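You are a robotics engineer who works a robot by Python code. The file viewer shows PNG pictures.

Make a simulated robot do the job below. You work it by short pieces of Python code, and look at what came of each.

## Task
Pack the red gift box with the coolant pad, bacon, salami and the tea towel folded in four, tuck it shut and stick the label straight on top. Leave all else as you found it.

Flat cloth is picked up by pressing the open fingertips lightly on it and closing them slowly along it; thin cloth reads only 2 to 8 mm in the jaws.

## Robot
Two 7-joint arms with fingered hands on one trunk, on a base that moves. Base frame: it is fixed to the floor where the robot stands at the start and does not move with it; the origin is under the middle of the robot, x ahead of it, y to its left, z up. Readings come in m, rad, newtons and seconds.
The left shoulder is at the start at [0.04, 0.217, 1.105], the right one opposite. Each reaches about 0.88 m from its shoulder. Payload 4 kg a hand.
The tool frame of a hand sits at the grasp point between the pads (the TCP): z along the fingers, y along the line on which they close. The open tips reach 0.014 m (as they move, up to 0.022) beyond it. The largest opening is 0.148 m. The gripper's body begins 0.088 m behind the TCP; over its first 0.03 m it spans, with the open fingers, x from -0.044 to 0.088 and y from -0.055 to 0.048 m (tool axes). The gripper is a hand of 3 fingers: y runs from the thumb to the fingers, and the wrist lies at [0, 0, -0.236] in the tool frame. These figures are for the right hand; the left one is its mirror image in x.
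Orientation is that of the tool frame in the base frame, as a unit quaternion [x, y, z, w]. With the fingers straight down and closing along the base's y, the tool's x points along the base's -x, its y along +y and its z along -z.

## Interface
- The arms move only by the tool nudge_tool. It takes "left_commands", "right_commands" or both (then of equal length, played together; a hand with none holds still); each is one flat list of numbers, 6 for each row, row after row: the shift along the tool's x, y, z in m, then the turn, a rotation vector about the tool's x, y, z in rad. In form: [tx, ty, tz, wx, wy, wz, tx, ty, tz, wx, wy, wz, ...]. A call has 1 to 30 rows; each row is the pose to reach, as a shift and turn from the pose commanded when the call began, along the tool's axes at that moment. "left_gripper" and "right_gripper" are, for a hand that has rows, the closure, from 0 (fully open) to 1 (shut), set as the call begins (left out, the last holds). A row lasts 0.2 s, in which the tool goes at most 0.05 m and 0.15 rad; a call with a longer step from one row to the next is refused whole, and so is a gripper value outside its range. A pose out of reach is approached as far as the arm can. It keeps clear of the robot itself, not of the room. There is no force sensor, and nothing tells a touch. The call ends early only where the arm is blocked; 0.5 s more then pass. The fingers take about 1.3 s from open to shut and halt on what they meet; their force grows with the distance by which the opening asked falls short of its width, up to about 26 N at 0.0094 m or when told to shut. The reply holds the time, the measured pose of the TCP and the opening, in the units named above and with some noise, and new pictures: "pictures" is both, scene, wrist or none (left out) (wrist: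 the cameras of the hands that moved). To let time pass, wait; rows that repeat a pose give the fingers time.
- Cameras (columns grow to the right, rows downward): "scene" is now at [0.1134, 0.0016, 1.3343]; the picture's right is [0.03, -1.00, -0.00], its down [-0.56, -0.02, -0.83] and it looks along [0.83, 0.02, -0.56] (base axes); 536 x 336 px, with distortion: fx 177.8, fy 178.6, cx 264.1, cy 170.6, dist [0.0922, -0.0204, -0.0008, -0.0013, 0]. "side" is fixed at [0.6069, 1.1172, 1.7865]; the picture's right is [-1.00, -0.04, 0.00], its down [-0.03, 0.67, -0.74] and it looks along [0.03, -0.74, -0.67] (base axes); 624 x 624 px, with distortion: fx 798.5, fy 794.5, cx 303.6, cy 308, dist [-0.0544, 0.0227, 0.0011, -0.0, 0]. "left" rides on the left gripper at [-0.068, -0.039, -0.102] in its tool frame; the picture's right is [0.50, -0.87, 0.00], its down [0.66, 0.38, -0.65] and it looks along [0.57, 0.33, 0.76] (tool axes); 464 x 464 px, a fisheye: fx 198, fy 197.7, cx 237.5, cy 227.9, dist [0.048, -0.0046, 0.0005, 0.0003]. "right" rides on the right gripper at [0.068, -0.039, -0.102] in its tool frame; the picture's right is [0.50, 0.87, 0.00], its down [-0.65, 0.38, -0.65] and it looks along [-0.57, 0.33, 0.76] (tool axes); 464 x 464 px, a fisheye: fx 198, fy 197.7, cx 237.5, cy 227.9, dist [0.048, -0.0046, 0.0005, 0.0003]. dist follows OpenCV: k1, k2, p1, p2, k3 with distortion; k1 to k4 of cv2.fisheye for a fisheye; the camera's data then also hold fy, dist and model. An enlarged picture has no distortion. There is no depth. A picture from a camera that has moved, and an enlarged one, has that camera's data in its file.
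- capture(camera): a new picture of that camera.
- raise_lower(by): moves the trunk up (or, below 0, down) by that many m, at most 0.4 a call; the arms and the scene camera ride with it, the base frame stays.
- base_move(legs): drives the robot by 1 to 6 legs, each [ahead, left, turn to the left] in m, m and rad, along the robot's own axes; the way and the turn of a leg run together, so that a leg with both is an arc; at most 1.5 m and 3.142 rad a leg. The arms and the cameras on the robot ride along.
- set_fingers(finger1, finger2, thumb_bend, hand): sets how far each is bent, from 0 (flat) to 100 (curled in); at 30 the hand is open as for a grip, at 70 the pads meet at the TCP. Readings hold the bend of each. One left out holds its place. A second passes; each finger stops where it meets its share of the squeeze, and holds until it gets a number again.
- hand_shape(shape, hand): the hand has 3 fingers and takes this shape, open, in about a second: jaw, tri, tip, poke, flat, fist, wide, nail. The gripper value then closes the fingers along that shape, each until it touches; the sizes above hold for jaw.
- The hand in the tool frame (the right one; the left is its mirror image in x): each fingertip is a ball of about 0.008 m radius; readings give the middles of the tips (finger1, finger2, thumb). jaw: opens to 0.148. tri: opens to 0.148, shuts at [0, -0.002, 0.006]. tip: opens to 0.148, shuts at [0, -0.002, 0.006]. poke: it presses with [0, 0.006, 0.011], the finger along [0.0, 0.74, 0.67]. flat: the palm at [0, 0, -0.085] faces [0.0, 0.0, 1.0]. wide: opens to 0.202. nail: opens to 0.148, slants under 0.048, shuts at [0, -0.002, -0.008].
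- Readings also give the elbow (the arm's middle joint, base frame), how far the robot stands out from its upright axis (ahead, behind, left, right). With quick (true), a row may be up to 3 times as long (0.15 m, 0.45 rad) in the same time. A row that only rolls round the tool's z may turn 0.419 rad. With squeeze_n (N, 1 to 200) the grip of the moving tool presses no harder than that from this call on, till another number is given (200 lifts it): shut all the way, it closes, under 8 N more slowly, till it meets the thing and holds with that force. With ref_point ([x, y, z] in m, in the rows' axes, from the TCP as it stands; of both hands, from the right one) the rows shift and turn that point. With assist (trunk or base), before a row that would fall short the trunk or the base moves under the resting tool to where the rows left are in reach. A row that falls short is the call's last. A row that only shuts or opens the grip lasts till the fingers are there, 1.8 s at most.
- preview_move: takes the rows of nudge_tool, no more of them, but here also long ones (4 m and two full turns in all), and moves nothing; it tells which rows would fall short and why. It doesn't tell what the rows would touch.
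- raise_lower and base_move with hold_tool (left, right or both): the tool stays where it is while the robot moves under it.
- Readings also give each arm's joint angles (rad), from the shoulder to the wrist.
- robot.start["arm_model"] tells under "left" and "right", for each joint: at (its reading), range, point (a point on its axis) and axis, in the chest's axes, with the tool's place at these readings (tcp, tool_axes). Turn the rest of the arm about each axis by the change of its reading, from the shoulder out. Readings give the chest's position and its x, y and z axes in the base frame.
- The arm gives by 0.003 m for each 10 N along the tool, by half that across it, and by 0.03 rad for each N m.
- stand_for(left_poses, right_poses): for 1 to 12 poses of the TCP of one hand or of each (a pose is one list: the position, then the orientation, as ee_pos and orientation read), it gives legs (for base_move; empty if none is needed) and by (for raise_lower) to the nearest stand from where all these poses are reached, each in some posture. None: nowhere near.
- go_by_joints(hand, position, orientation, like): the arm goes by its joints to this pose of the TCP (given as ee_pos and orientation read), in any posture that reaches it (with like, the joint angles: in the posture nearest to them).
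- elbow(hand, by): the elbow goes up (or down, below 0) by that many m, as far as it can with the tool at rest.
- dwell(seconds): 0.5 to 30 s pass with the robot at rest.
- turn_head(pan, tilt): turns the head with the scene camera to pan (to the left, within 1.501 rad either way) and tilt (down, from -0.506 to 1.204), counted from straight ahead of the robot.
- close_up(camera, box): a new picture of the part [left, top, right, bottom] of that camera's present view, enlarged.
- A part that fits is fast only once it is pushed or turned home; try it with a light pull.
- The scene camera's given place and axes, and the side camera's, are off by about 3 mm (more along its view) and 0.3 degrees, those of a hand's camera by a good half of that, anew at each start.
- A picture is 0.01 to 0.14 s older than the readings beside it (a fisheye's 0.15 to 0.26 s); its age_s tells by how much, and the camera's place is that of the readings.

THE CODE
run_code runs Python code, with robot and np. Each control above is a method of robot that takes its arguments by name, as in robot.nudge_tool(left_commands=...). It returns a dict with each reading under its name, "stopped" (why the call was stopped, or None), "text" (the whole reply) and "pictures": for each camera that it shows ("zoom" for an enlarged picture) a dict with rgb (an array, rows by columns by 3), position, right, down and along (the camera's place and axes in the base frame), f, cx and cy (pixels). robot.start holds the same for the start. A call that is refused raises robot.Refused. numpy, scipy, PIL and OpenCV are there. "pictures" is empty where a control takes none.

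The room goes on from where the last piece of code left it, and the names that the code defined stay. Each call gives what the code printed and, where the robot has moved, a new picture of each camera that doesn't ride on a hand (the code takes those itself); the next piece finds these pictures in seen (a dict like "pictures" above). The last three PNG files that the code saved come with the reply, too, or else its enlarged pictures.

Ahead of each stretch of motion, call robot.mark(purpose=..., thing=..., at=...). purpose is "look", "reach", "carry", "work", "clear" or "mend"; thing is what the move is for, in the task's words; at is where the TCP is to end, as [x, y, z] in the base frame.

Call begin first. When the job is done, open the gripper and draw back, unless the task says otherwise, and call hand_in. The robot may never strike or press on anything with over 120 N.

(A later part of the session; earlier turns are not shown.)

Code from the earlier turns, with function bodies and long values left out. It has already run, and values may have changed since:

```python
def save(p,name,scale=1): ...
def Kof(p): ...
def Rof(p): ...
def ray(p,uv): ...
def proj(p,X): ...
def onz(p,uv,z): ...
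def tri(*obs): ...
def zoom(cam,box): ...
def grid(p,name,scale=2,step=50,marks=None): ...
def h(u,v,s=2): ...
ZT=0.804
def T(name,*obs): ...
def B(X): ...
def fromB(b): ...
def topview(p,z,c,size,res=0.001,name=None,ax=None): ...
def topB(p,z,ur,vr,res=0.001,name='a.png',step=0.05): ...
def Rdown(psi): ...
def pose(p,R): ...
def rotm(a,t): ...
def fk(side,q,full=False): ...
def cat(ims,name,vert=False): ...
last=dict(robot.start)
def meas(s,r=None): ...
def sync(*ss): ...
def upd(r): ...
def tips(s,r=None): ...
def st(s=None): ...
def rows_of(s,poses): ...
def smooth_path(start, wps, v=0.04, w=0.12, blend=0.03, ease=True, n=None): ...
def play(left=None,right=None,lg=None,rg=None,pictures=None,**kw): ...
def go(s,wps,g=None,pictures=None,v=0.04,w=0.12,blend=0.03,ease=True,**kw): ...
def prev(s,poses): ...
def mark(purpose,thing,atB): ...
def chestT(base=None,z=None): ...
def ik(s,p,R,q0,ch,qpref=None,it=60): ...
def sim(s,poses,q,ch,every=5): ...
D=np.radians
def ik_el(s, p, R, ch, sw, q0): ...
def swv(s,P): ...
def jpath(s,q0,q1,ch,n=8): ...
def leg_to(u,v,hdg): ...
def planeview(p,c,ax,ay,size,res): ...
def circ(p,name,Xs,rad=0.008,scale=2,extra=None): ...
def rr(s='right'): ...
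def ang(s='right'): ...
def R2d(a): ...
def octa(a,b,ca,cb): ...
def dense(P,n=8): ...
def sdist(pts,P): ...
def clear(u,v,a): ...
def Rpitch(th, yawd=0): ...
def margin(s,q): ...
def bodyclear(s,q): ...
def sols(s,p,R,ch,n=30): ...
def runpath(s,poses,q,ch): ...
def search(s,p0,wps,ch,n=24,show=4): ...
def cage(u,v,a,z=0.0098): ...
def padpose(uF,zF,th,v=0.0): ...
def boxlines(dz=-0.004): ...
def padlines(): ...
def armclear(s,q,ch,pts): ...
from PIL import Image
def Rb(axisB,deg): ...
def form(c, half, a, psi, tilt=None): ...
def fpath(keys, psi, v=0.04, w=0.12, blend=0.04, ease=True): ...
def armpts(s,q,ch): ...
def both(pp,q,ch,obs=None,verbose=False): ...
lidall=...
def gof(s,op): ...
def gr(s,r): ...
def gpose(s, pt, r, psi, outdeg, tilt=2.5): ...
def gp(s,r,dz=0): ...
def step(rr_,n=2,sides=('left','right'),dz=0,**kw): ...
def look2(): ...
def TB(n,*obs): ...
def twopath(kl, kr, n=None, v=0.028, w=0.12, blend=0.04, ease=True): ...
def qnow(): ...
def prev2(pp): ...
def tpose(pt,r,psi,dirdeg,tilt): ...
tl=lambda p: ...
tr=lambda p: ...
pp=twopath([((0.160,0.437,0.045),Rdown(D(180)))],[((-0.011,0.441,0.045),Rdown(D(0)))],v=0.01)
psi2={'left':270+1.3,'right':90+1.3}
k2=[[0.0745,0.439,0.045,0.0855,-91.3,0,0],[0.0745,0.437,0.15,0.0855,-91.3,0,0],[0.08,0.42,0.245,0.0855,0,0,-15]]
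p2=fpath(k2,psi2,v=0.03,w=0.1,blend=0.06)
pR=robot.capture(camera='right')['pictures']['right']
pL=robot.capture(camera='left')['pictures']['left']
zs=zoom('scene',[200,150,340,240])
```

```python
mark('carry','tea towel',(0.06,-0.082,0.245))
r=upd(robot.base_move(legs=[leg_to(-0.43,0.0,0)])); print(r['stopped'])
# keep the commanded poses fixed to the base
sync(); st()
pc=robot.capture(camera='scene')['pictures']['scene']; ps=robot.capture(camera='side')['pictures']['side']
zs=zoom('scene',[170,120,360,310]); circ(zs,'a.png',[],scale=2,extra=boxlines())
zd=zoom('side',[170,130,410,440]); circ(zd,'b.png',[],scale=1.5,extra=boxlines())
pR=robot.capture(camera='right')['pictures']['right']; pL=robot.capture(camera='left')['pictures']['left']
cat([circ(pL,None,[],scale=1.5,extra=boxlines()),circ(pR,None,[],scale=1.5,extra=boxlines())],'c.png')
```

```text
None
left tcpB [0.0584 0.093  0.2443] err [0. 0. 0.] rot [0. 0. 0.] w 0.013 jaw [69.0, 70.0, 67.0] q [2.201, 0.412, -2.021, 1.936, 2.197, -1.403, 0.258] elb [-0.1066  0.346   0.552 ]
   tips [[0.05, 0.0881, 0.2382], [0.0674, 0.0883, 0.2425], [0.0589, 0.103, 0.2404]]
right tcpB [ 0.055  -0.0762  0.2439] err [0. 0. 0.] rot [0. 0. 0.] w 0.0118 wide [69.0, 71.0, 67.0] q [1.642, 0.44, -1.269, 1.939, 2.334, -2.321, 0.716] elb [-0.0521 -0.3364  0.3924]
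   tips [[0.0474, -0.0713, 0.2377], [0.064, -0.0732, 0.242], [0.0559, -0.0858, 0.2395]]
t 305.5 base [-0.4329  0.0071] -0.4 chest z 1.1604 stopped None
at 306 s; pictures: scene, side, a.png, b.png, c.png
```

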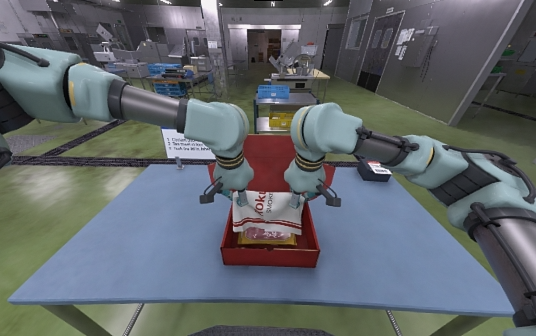

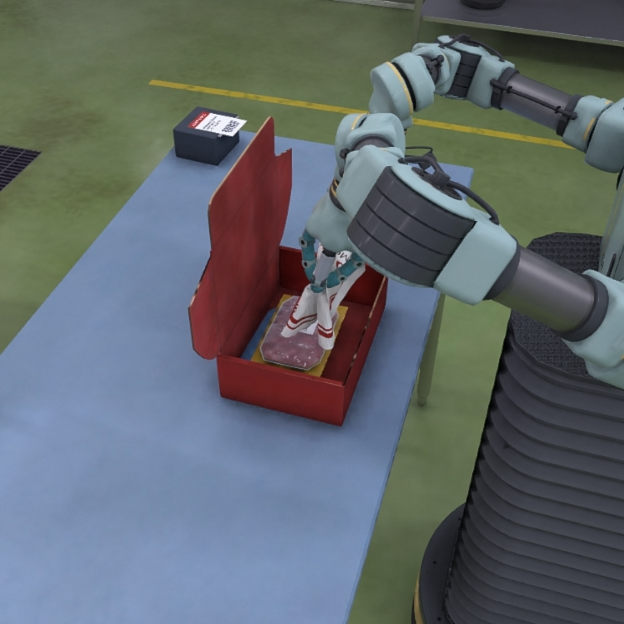

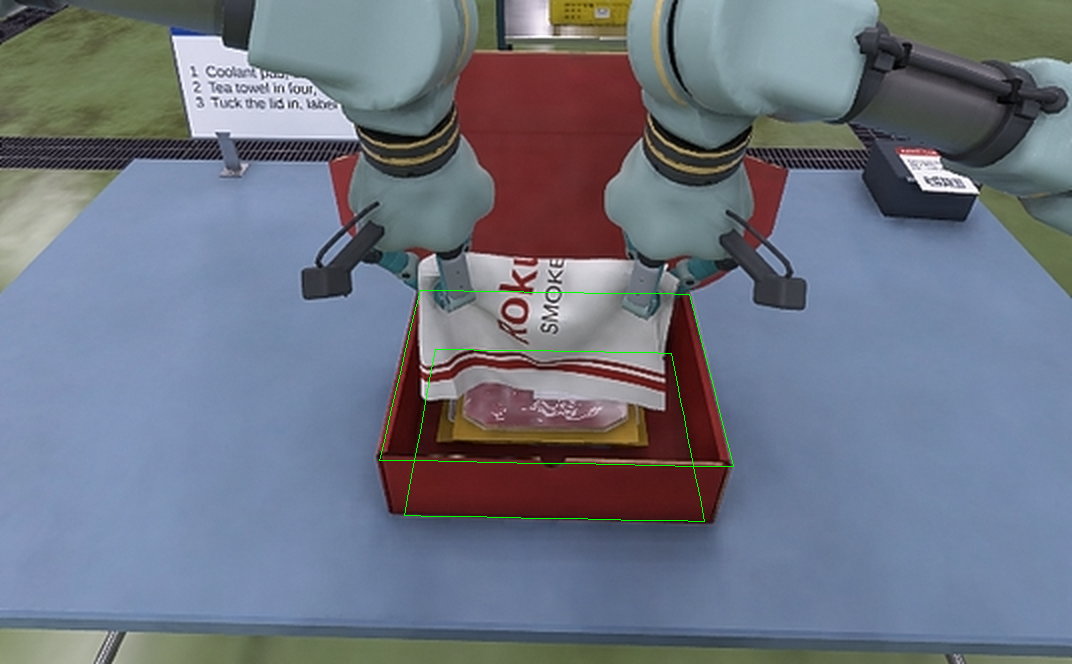

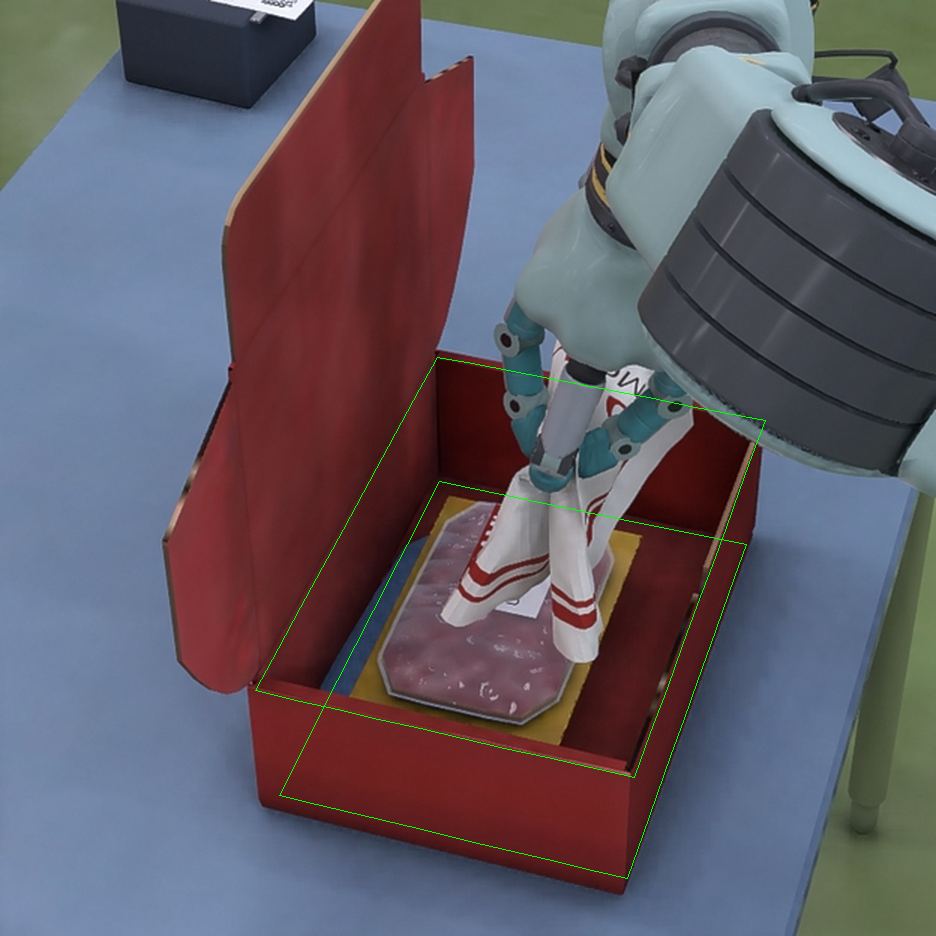

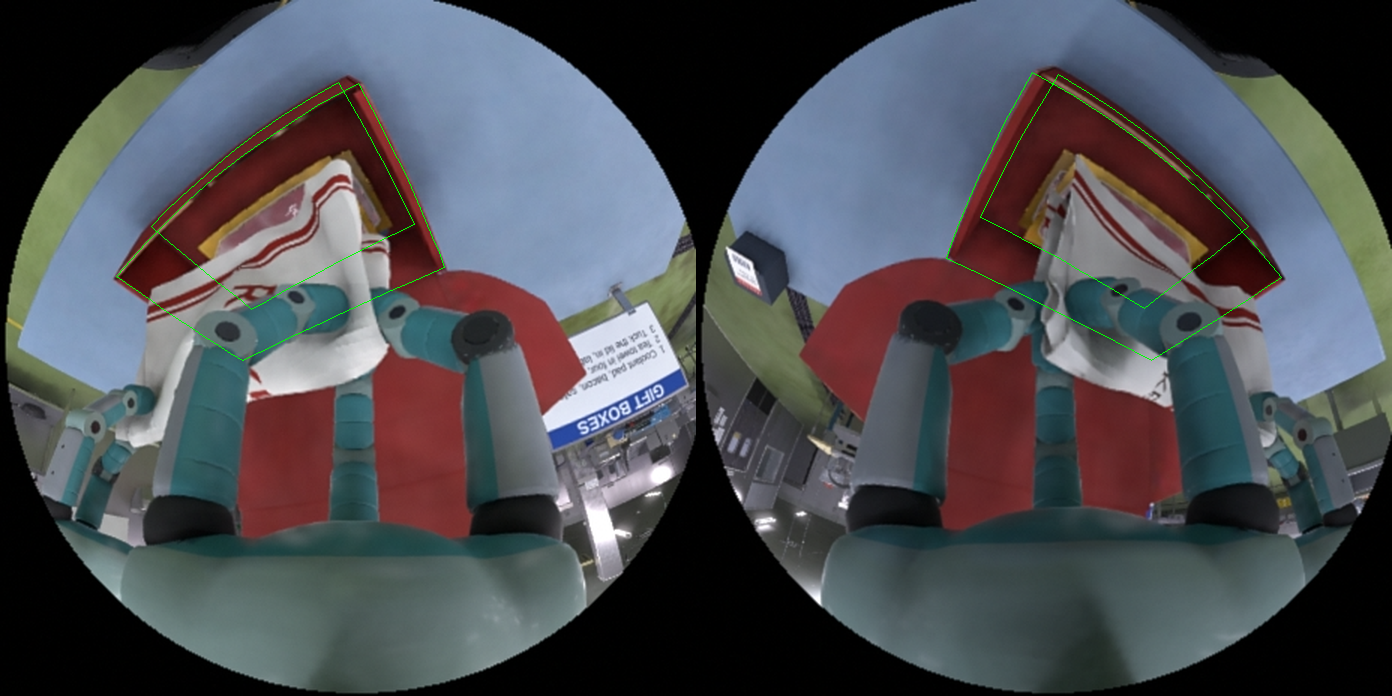

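```python
psi2={'left':271,'right':91}
k3=[[0.0567,0.0084,0.2441,0.0848,-0.8,0,-15],[-0.065,0.003,0.237,0.085,0,0,-6],[-0.068,0.003,0.185,0.085,0,0,-4],[0.04,0.003,0.172,0.085,0,0,-5],[0.095,0.003,0.135,0.085,0,0,-7],[0.125,0.003,0.104,0.085,0,0,-8],[0.138,0.003,0.095,0.085,0,0,-8]]
p3=fpath(k3,psi2,v=0.024,w=0.1,blend=0.03)
print(len(p3['left']),B(p3['left'][0][0]),B(p3['right'][0][0]))
q=both(p3,qnow(),chestT(),lidall); prev2(p3)
mark('carry','tea towel',(0.138,-0.082,0.095))
r=play(**p3); st()
zs=zoom('scene',[200,170,340,290]); save(zs,'a.png',2)
zd=zoom('side',[200,230,400,430]); save(zd,'b.png',1.5)
pR=robot.capture(camera='right')['pictures']['right']; pL=robot.capture(camera='left')['pictures']['left']
cat([Image.fromarray(pL['rgb']).resize((696,696)),Image.fromarray(pR['rgb']).resize((696,696))],'c.png')
```

```text
20 [0.05   0.0929 0.2436] [ 0.0478 -0.0768  0.2436]
   left margin 0.27 jump 0.08 err 0.000 body 0.073 obs 0.068 [ 2.2   0.41 -2.02  1.95  2.2  -1.4   0.25] [ 1.8   0.3  -2.05  1.51  2.07 -1.33 -0.02]
   right margin 0.26 jump 0.08 err 0.000 body 0.074 obs 0.069 [ 1.64  0.45 -1.28  1.95  2.35 -2.31  0.73] [ 1.23  0.32 -1.09  1.51  1.92 -2.3   0.26]
   arm-arm 0.170
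['every row is in reach', 'left fingertips at the last pose, as now bent (base frame): [[0.688, 0.212, 0.893], [0.705, 0.208, 0.896], [0.701, 0.224, 0.895]]', 'right fingertips at the last pose, as now bent (base frame): [[0.648, 0.058, 0.893], [0.664, 0.051, 0.896], [0.654, 0.042, 0.895]]']
left tcpB [0.1379 0.0886 0.0944] err [-0.0001  0.0006 -0.0006] rot [0.0034 0.0015 0.0002] w 0.013 jaw [69.0, 70.0, 67.0] q [1.812, 0.312, -2.051, 1.532, 2.063, -1.332, 0.0] elb [-0.0384  0.3122  0.4277]
   tips [[0.1288, 0.0837, 0.0894], [0.1464, 0.0849, 0.0922], [0.138, 0.0986, 0.0905]]
right tcpB [ 0.1381 -0.0809  0.0941] err [ 0.0001  0.0011 -0.0009] rot [-0.001   0.0043 -0.0042] w 0.0118 wide [69.0, 71.0, 67.0] q [1.236, 0.325, -1.107, 1.527, 1.93, -2.293, 0.272] elb [-0.0556 -0.3003  0.2558]
   tips [[0.1297, -0.0761, 0.0889], [0.1468, -0.0779, 0.0911], [0.1385, -0.0905, 0.0896]]
t 311.0 base [-0.433   0.0072] -0.4 chest z 1.1594 stopped None
at 311 s; pictures: scene, side, a.png, b.png, c.png
```

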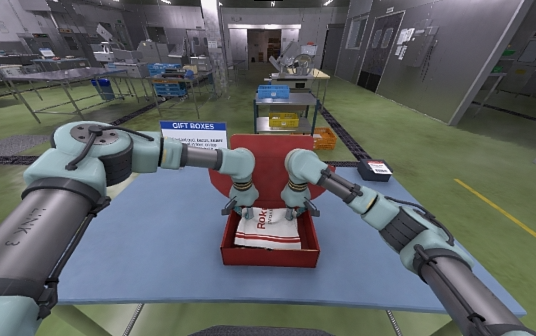

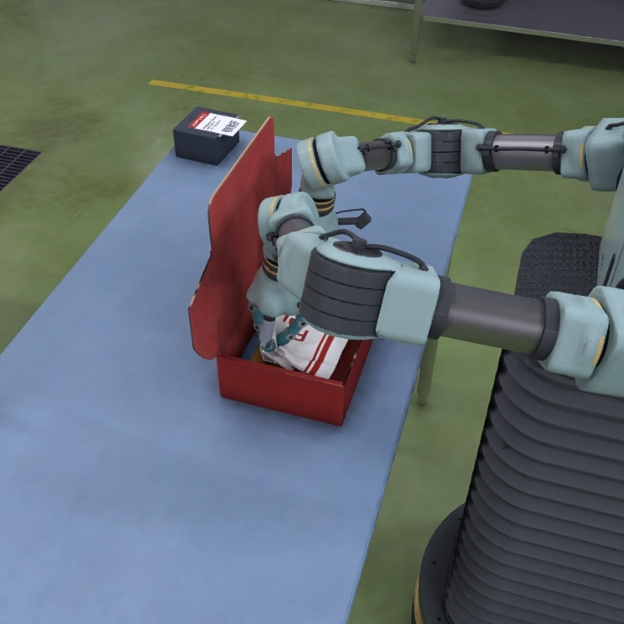

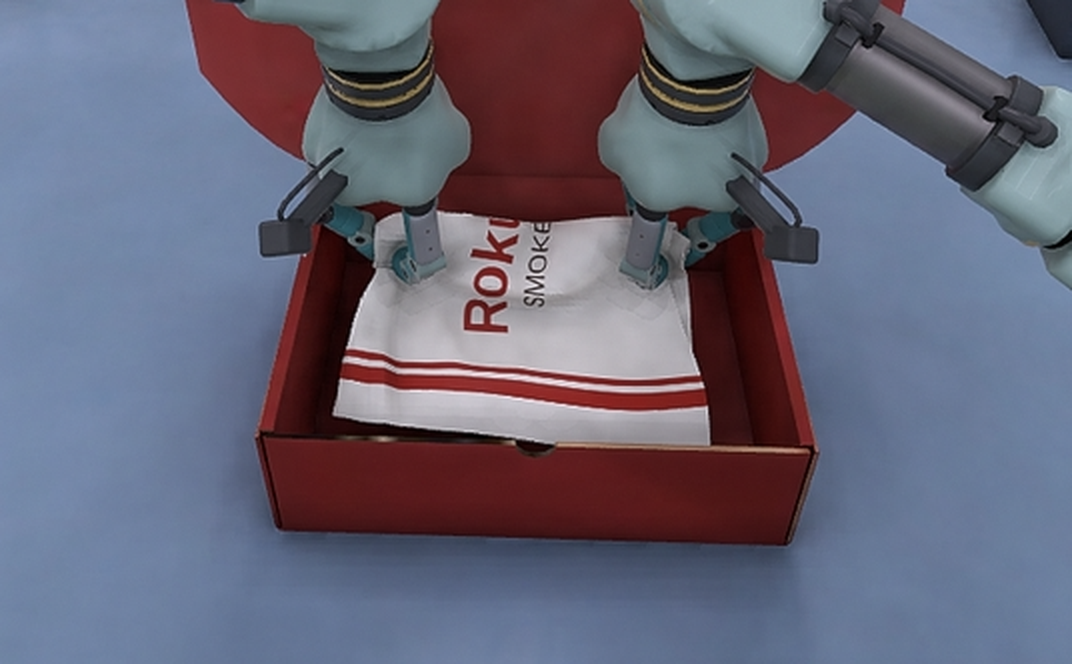

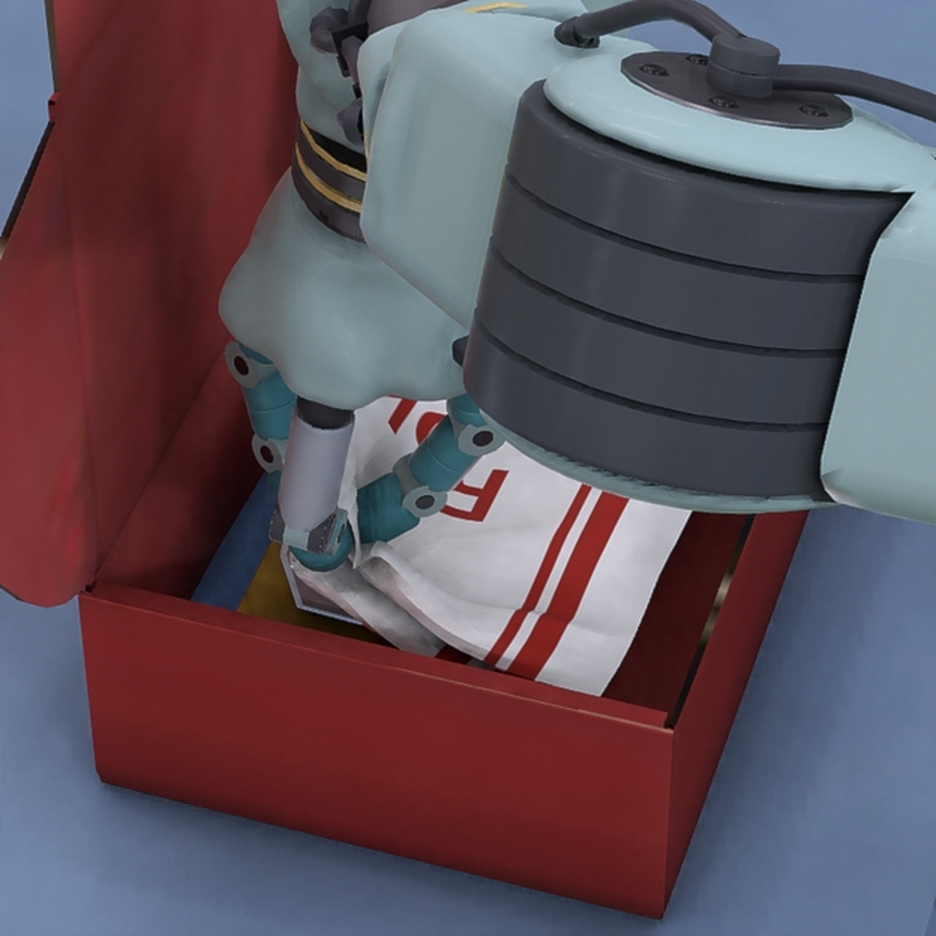

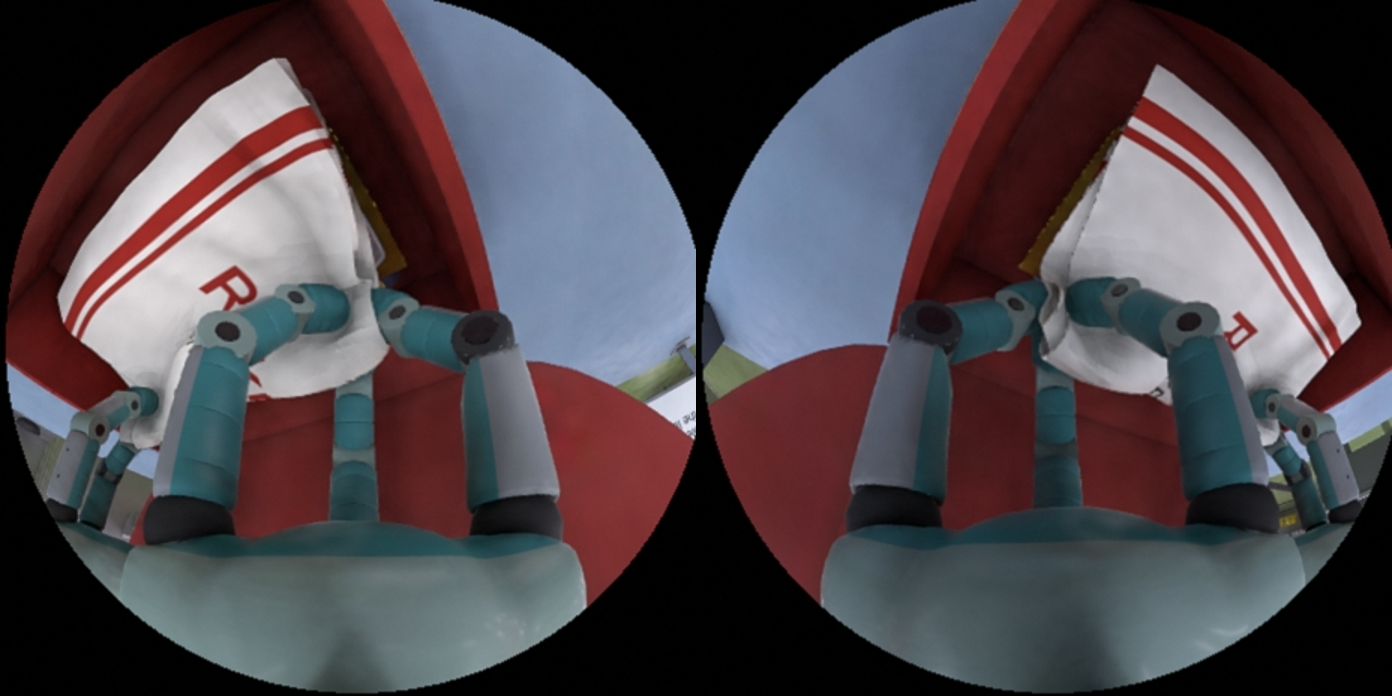

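```python
TB('front left',(zd,h(603,694,1.5)),(zs,h(334,414)),(pL,h(286,59,1.5)))
TB('front right',(pR,h(1156-696,65,1.5)),(pL,h(57,297,1.5)))
mark('clear','tea towel',(0.137,-0.135,0.135))
p4=fpath([k3[-1],[0.139,0.003,0.098,0.091,0,0,-8]],psi2,v=0.002,ease=False)
r=play(**p4,lg=gr('left',0.028),rg=gr('right',0.028),squeeze_n=200); st()
zs=zoom('scene',[200,170,340,290]); save(zs,'a.png',2)
zd=zoom('side',[200,230,400,430]); save(zd,'b.png',1.5)
pR=robot.capture(camera='right')['pictures']['right']; pL=robot.capture(camera='left')['pictures']['left']
cat([Image.fromarray(pL['rgb']).resize((696,696)),Image.fromarray(pR['rgb']).resize((696,696))],'c.png')
```

```text
front left [0.0361 0.1171 0.065 ] [0.0029, 0.0008, 0.0034]
front right [ 0.0327 -0.0999  0.0457] [0.0002, 0.0002]
left tcpB [0.1381 0.095  0.0982] err [-0.0009  0.001   0.0002] rot [0.0034 0.0015 0.0002] w 0.0402 jaw [59.0, 59.0, 59.0] q [1.817, 0.326, -2.051, 1.541, 2.065, -1.337, -0.005] elb [-0.0425  0.3171  0.4324]
   tips [[0.1156, 0.0807, 0.0889], [0.1624, 0.0817, 0.0954], [0.1377, 0.1232, 0.092]]
right tcpB [ 0.1387 -0.0858  0.0981] err [-0.0003  0.0022  0.0001] rot [-0.001   0.0043 -0.0042] w 0.0386 wide [60.0, 59.0, 60.0] q [1.244, 0.34, -1.105, 1.532, 1.943, -2.295, 0.269] elb [-0.0551 -0.306   0.2565]
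   tips [[0.1157, -0.0728, 0.0887], [0.1631, -0.0714, 0.0947], [0.1399, -0.1129, 0.0931]]
t 312.8 base [-0.433   0.0072] -0.4 chest z 1.1594 stopped None
at 313 s; pictures: scene, side, a.png, b.png, c.png
```

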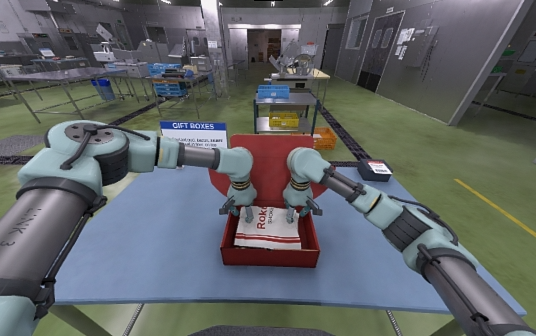

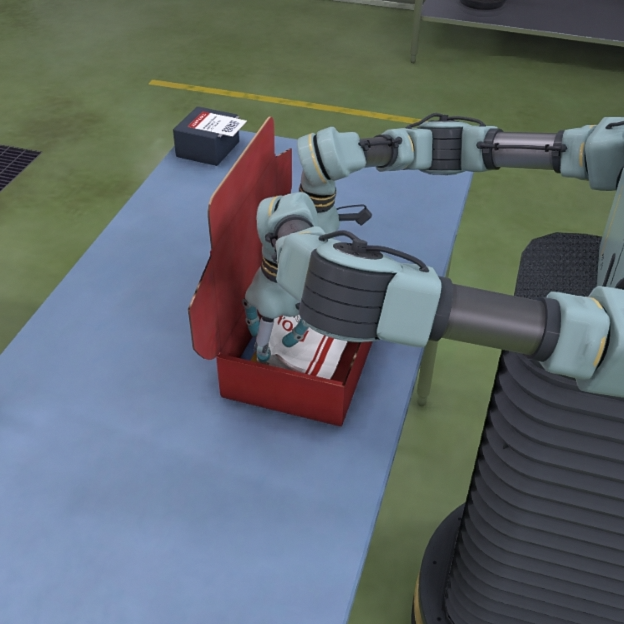

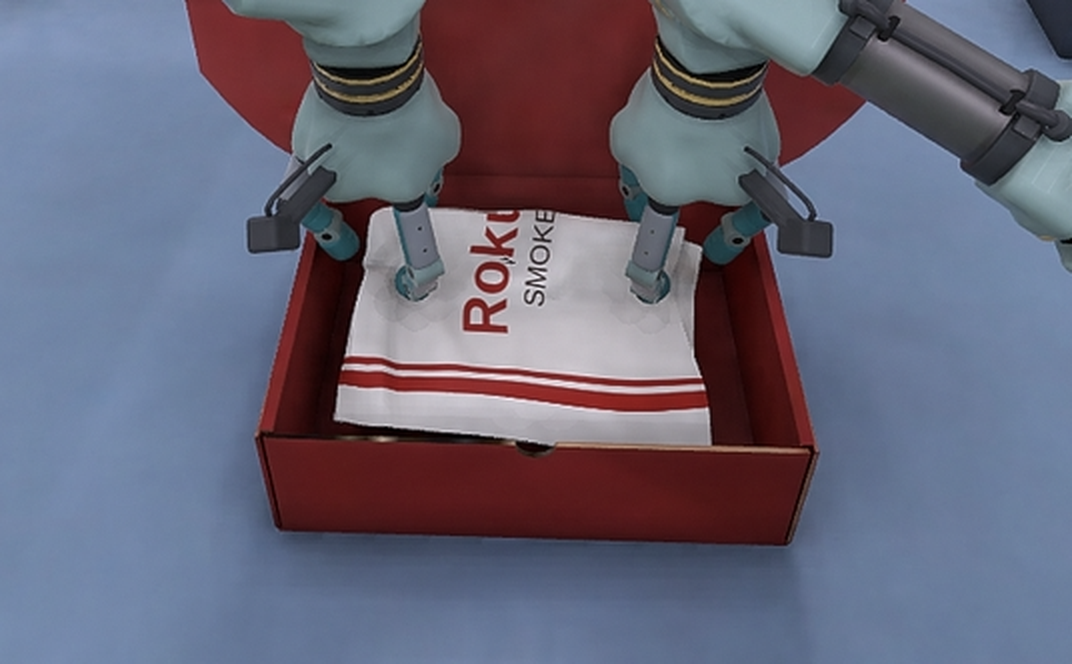

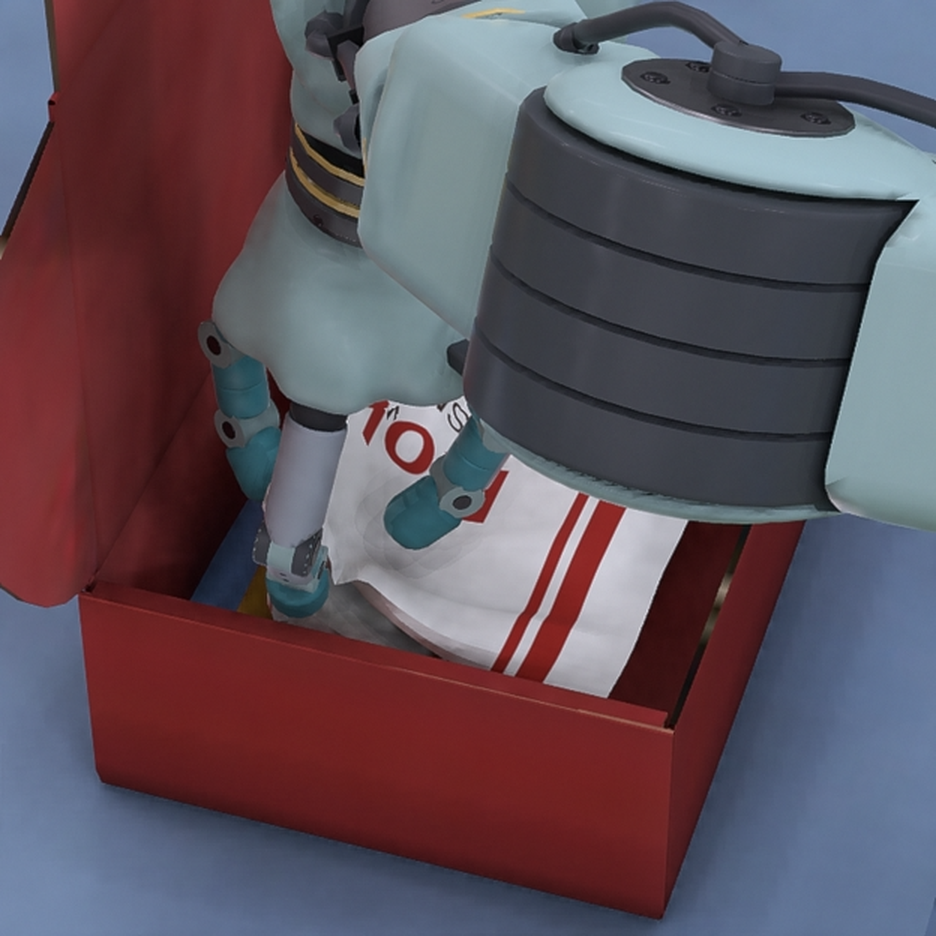

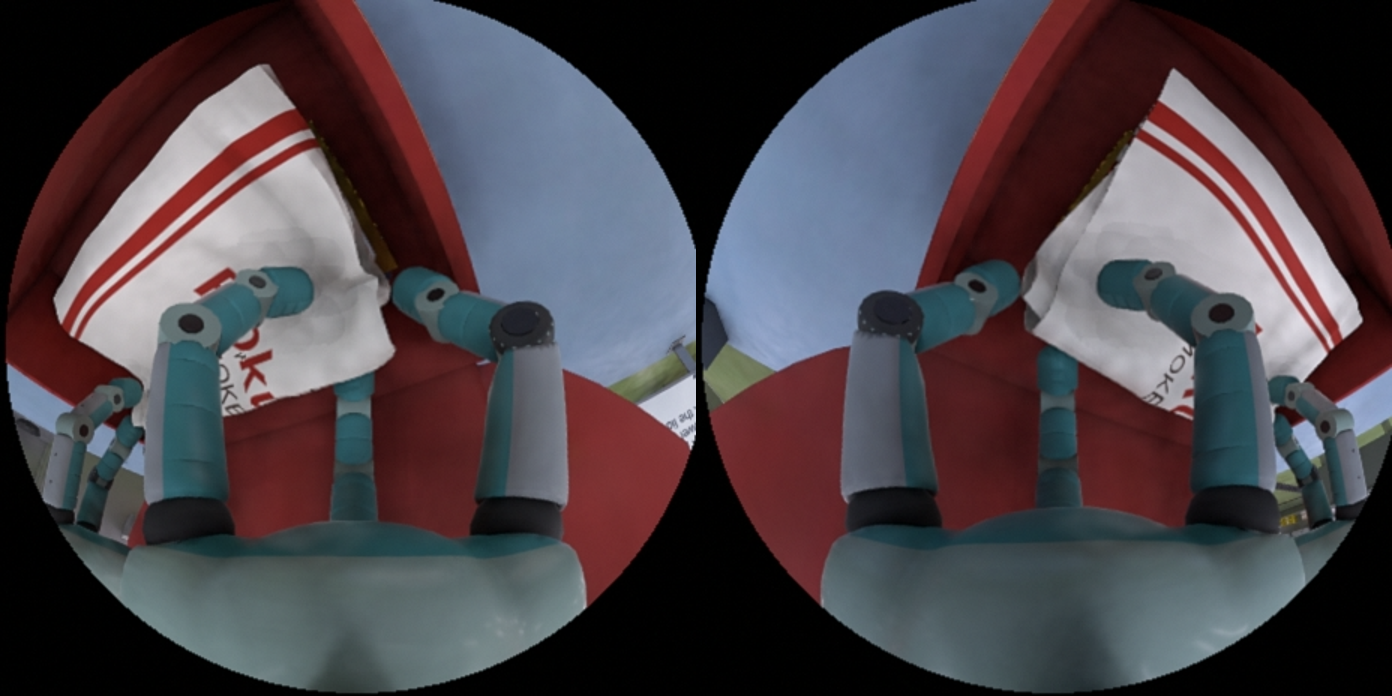

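```python
mark('clear','tea towel',(0.162,-0.093,0.13))
k5=[[0.139,0.003,0.098,0.091,0,0,-8],[0.15,0.003,0.116,0.093,0,0,-20],[0.162,0.003,0.13,0.096,0,0,-32]]
p5=fpath(k5,psi2,v=0.012,w=0.08)
q=both(p5,qnow(),chestT(),lidall)
r=play(**p5); st()
zs=zoom('scene',[200,170,340,290]); save(zs,'a.png',2)
zd=zoom('side',[200,230,400,430]); save(zd,'b.png',1.5)
pR=robot.capture(camera='right')['pictures']['right']; pL=robot.capture(camera='left')['pictures']['left']
cat([Image.fromarray(pL['rgb']).resize((696,696)),Image.fromarray(pR['rgb']).resize((696,696))],'c.png')
```

```text
left margin 0.45 jump 0.10 err 0.000 body 0.195 obs 0.051 [ 1.82  0.32 -2.05  1.54  2.04 -1.33  0.  ] [ 1.89  0.37 -2.12  1.83  1.48 -1.23  0.43]
   right margin 0.57 jump 0.08 err 0.000 body 0.132 obs 0.050 [ 1.24  0.35 -1.1   1.54  1.91 -2.29  0.26] [ 1.14  0.41 -1.04  1.84  1.49 -2.21  0.27]
   arm-arm 0.182
left tcpB [0.1616 0.0996 0.1287] err [-0.0004  0.0006 -0.0013] rot [ 0.0031 -0.0047  0.0013] w 0.0402 jaw [59.0, 59.0, 59.0] q [1.906, 0.375, -2.128, 1.847, 1.485, -1.23, 0.44] elb [-0.0506  0.3347  0.456 ]
   tips [[0.1447, 0.0853, 0.1112], [0.185, 0.0863, 0.1359], [0.1638, 0.1278, 0.1229]]
right tcpB [ 0.1625 -0.0925  0.1302] err [0.0005 0.0005 0.0002] rot [-0.0042  0.0046 -0.0025] w 0.0386 wide [59.0, 59.0, 60.0] q [1.141, 0.407, -1.035, 1.848, 1.504, -2.215, 0.281] elb [-0.0724 -0.3286  0.2214]
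   tips [[0.1453, -0.0794, 0.1123], [0.1862, -0.0782, 0.137], [0.1657, -0.1197, 0.126]]
t 314.8 base [-0.433   0.0072] -0.4 chest z 1.1591 stopped None
at 315 s; pictures: scene, side, a.png, b.png, c.png
```

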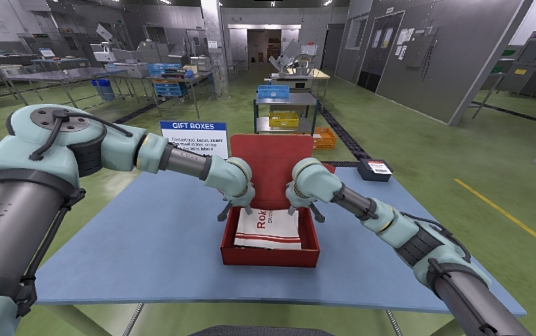

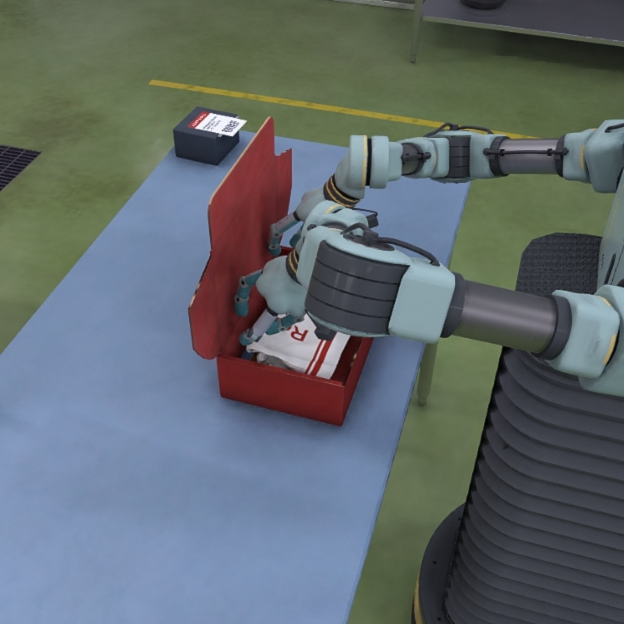

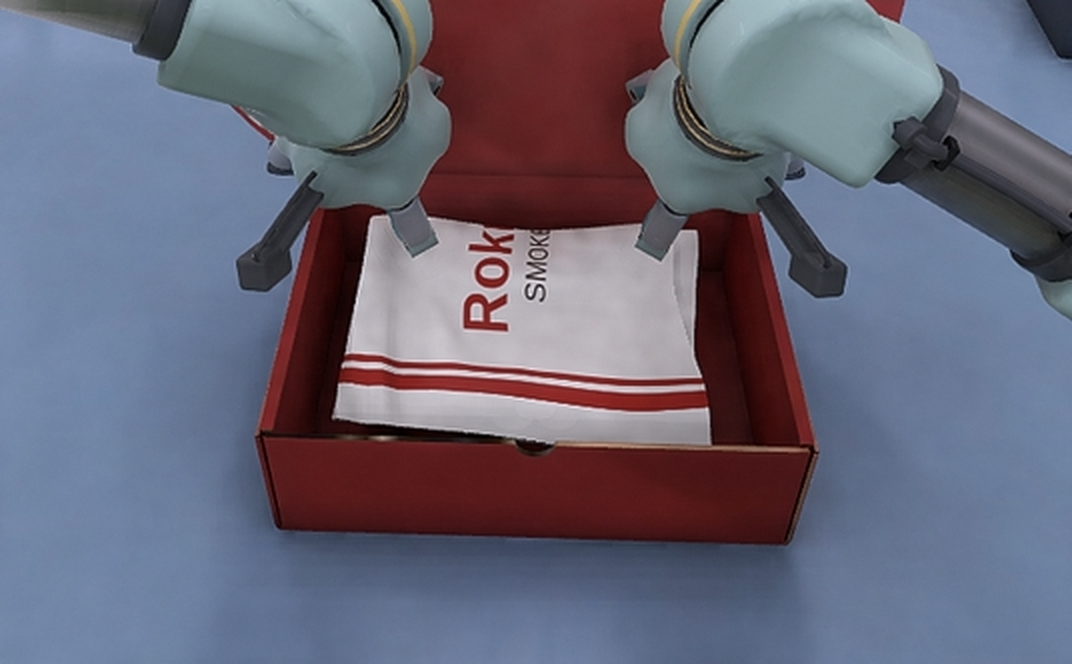

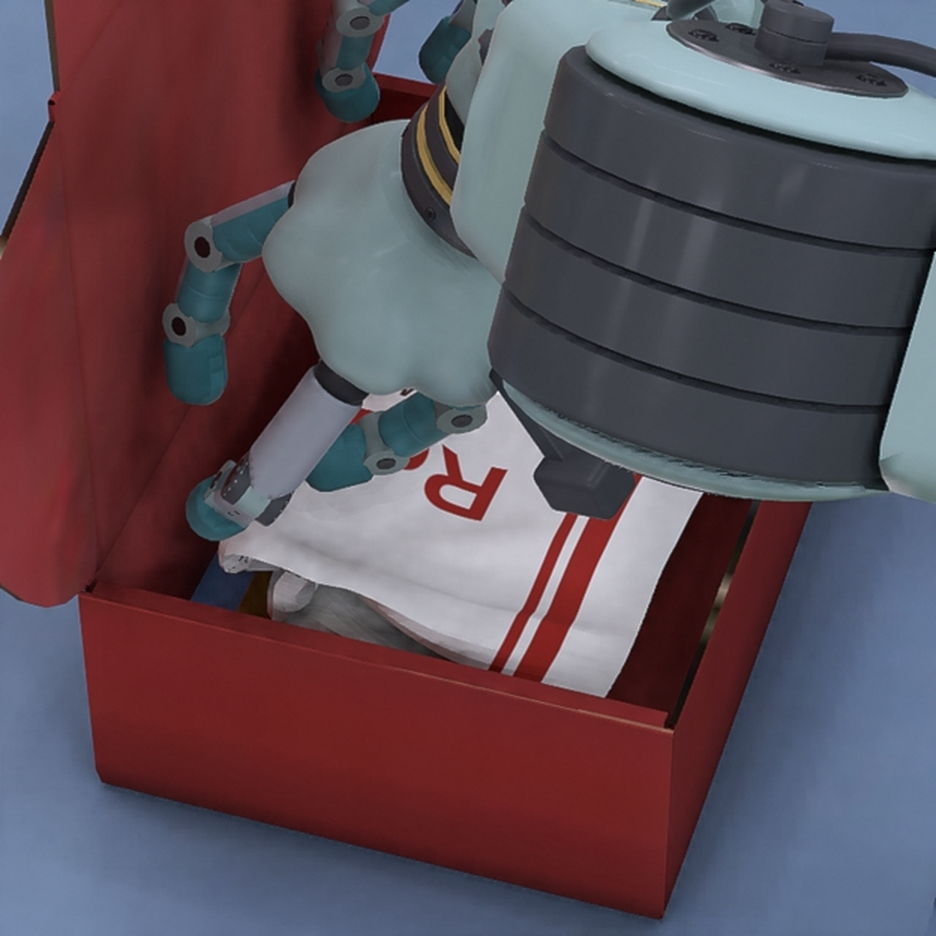

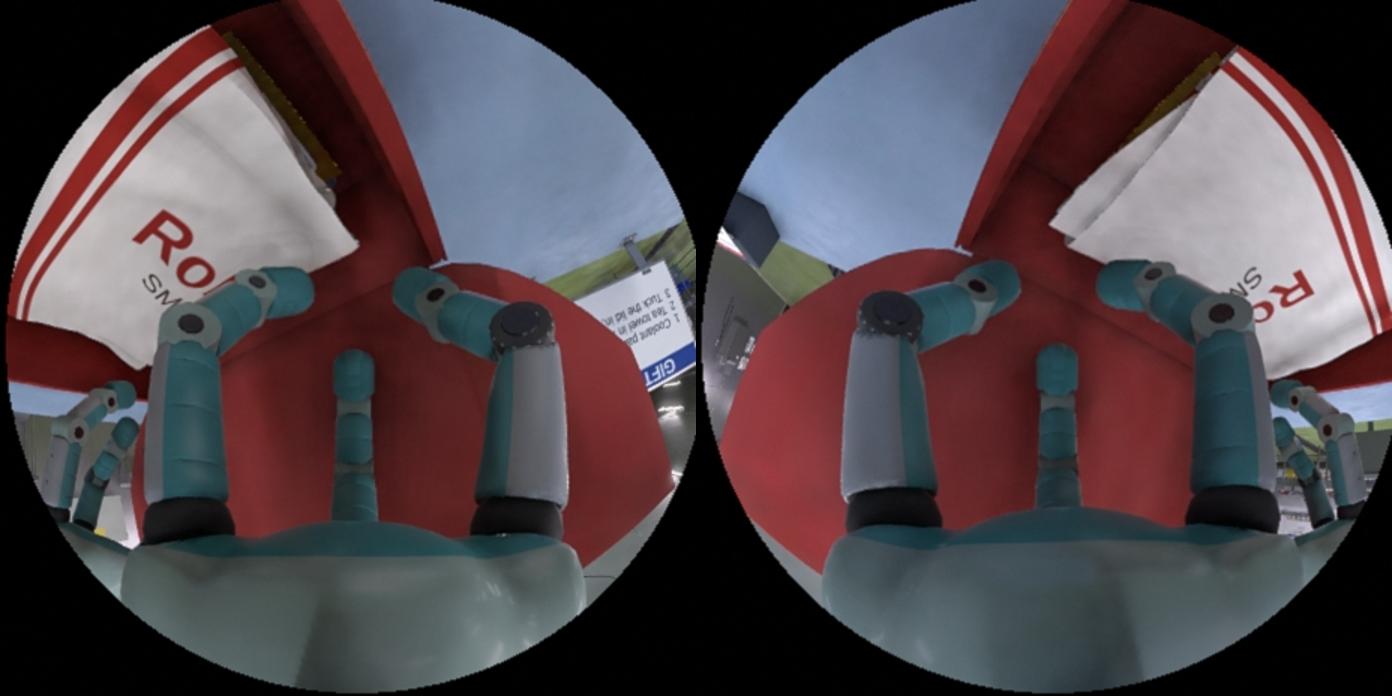

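```python
zl=zoom('left',[90,20,330,260]); zr=zoom('right',[140,20,380,260])
save(zl,'a.png',2); save(zr,'b.png',2)
zd2=zoom('side',[230,320,350,400]); save(zd2,'c.png',1.6)
```

```text
at 315 s; pictures: a.png, b.png, c.png
```

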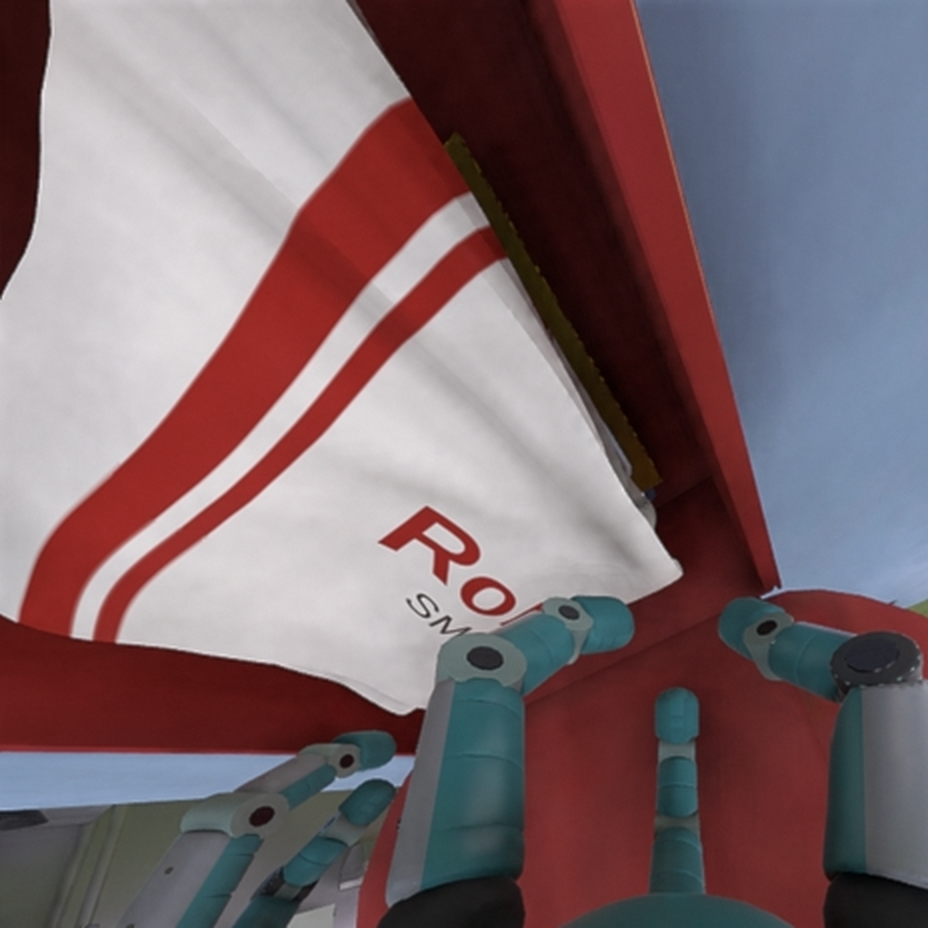

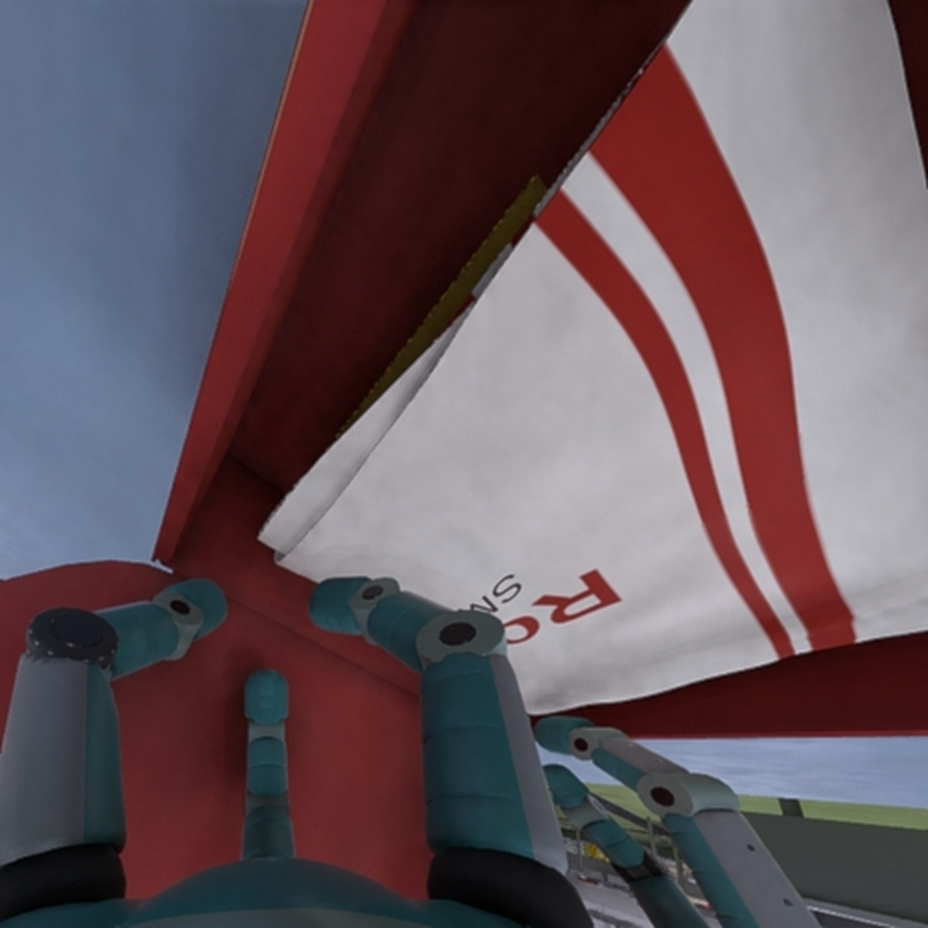

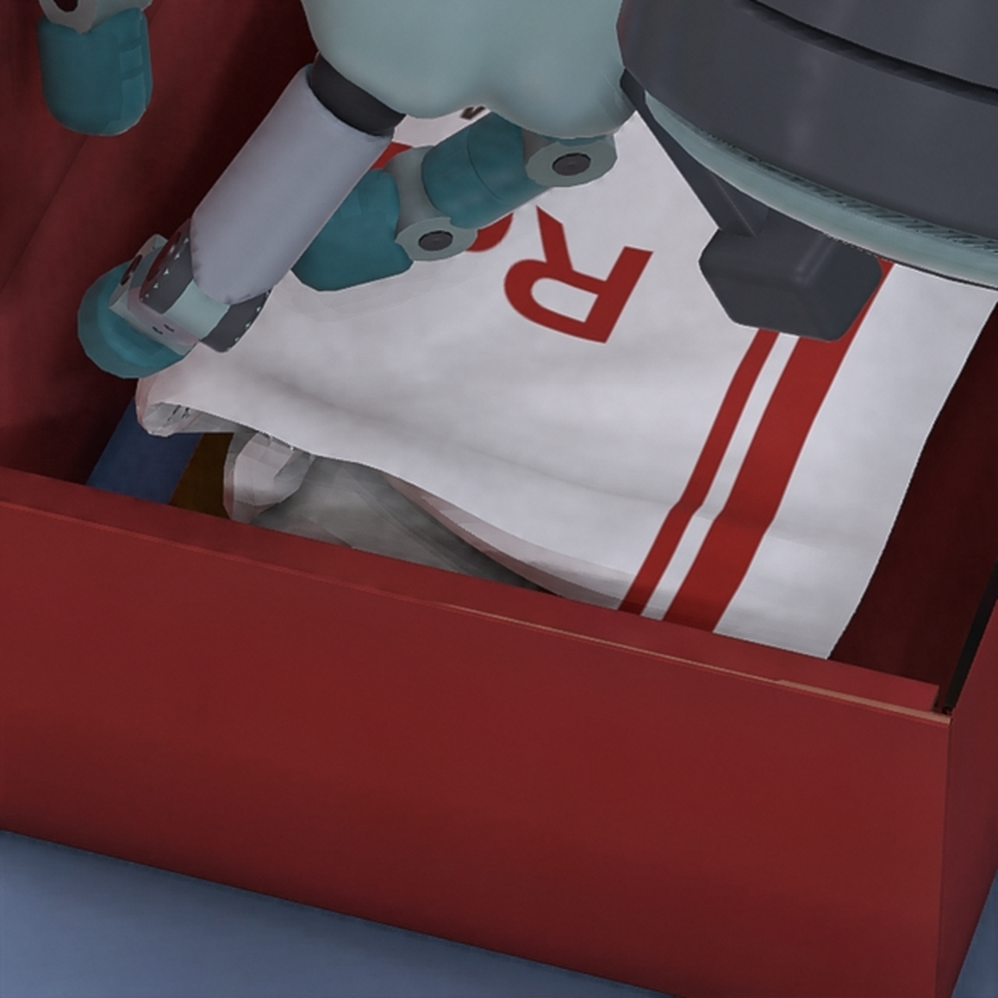

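```python
TB('back left',(zl,h(681,574)),(zs,h(372,215)),(zd2,h(137,385,1.6)))
TB('back right',(zr,h(259,539)),(zs,h(699,231)))
TB('R letter',(zd2,h(606,342,1.6)),(zs,h(507,332)))
print('lower kink at v=0.108', [B(onz(zd2,h(228,500,1.6),ZT+z)).round(3) for z in (0.06,0.07)])
```

```text
back left [0.1711 0.1091 0.087 ] [0.0012, 0.0018, 0.0025]
back right [ 0.167  -0.1082  0.0782] [0.0007, 0.0007]
R letter [0.109  0.0202 0.0402] [0.0037, 0.0037]
lower kink at v=0.108 [array([0.156, 0.106, 0.06 ]), array([0.153, 0.115, 0.07 ])]
at 315 s; pictures: none, as the robot has not moved
```

```python
p,R=meas('right')
def onplane_tool(pic,uv,n,d):
    o,dr=ray(pic,uv) if isinstance(ray(pic,uv),tuple) else (pic['position'],ray(pic,uv))
    o=R.T@(np.array(o)-p); dr=R.T@dr; t=(d-o@n)/(dr@n); return o+t*dr
for nm,uv in (('distal',(971-696,285)),('middle',(886-696,312)),('base',(890-696,500))):
    print(nm,onplane_tool(pR,h(*uv,1.5),np.array([1.,0,0]),0.011).round(4))
print(last['right_fingertips'])
H=np.array([0.206,0,0.092])
def lidframe(al):
    es=np.array([-np.cos(D(al)),0,np.sin(D(al))]); ni=np.array([-np.sin(D(al)),0,-np.cos(D(al))]); return es,ni
def dustpt(sg,al,be,s,w,Hh=None):
    es,ni=lidframe(al); ew=np.cos(D(be))*np.array([0,sg,0.])+np.sin(D(be))*ni
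    return (H if Hh is None else Hh)+np.array([0,sg*0.136,0])+s*es+w*ew
def frontpt(al,ga,t,v,Hh=None):
    es,ni=lidframe(al); et=np.cos(D(ga))*es+np.sin(D(ga))*ni
    return (H if Hh is None else Hh)+0.2*es+t*et+[0,v,0]
DO=[(0,0),(0.017,0.04),(0.048,0.065),(0.085,0.085),(0.163,0.085),(0.195,0)]
def lidlines(al,bl,br,ga,Hh=None):
    L=[[fromB(dustpt(1,al,bl,s,w,Hh)) for s,w in DO+[(0,0)]],[fromB(dustpt(-1,al,br,s,w,Hh)) for s,w in DO+[(0,0)]],
       [fromB(frontpt(al,ga,t,v,Hh)) for t,v in [(0,-0.13),(0.08,-0.13),(0.08,0.13),(0,0.13),(0,-0.13)]]]
    return L
zd=zoom('side',[170,100,330,380]); a=circ(zd,None,[],scale=1.6,extra=lidlines(90,0,0,0))
a.save('a.png')
zs=zoom('scene',[195,120,345,220]); circ(zs,'b.png',[],scale=2,extra=lidlines(90,0,0,0))
cat([circ(pL,None,[],scale=1.5,extra=lidlines(90,0,0,0)),circ(pR,None,[],scale=1.5,extra=lidlines(90,0,0,0))],'c.png')
```

```text
distal [ 0.011  -0.0387 -0.0144]
middle [ 0.011  -0.0572 -0.0428]
base [ 0.011  -0.0395 -0.0871]
[[0.0238, 0.0135, 0.0062], [-0.024, 0.0138, 0.0067], [0.0001, -0.0272, 0.0051]]
at 315 s; pictures: a.png, b.png, c.png
```

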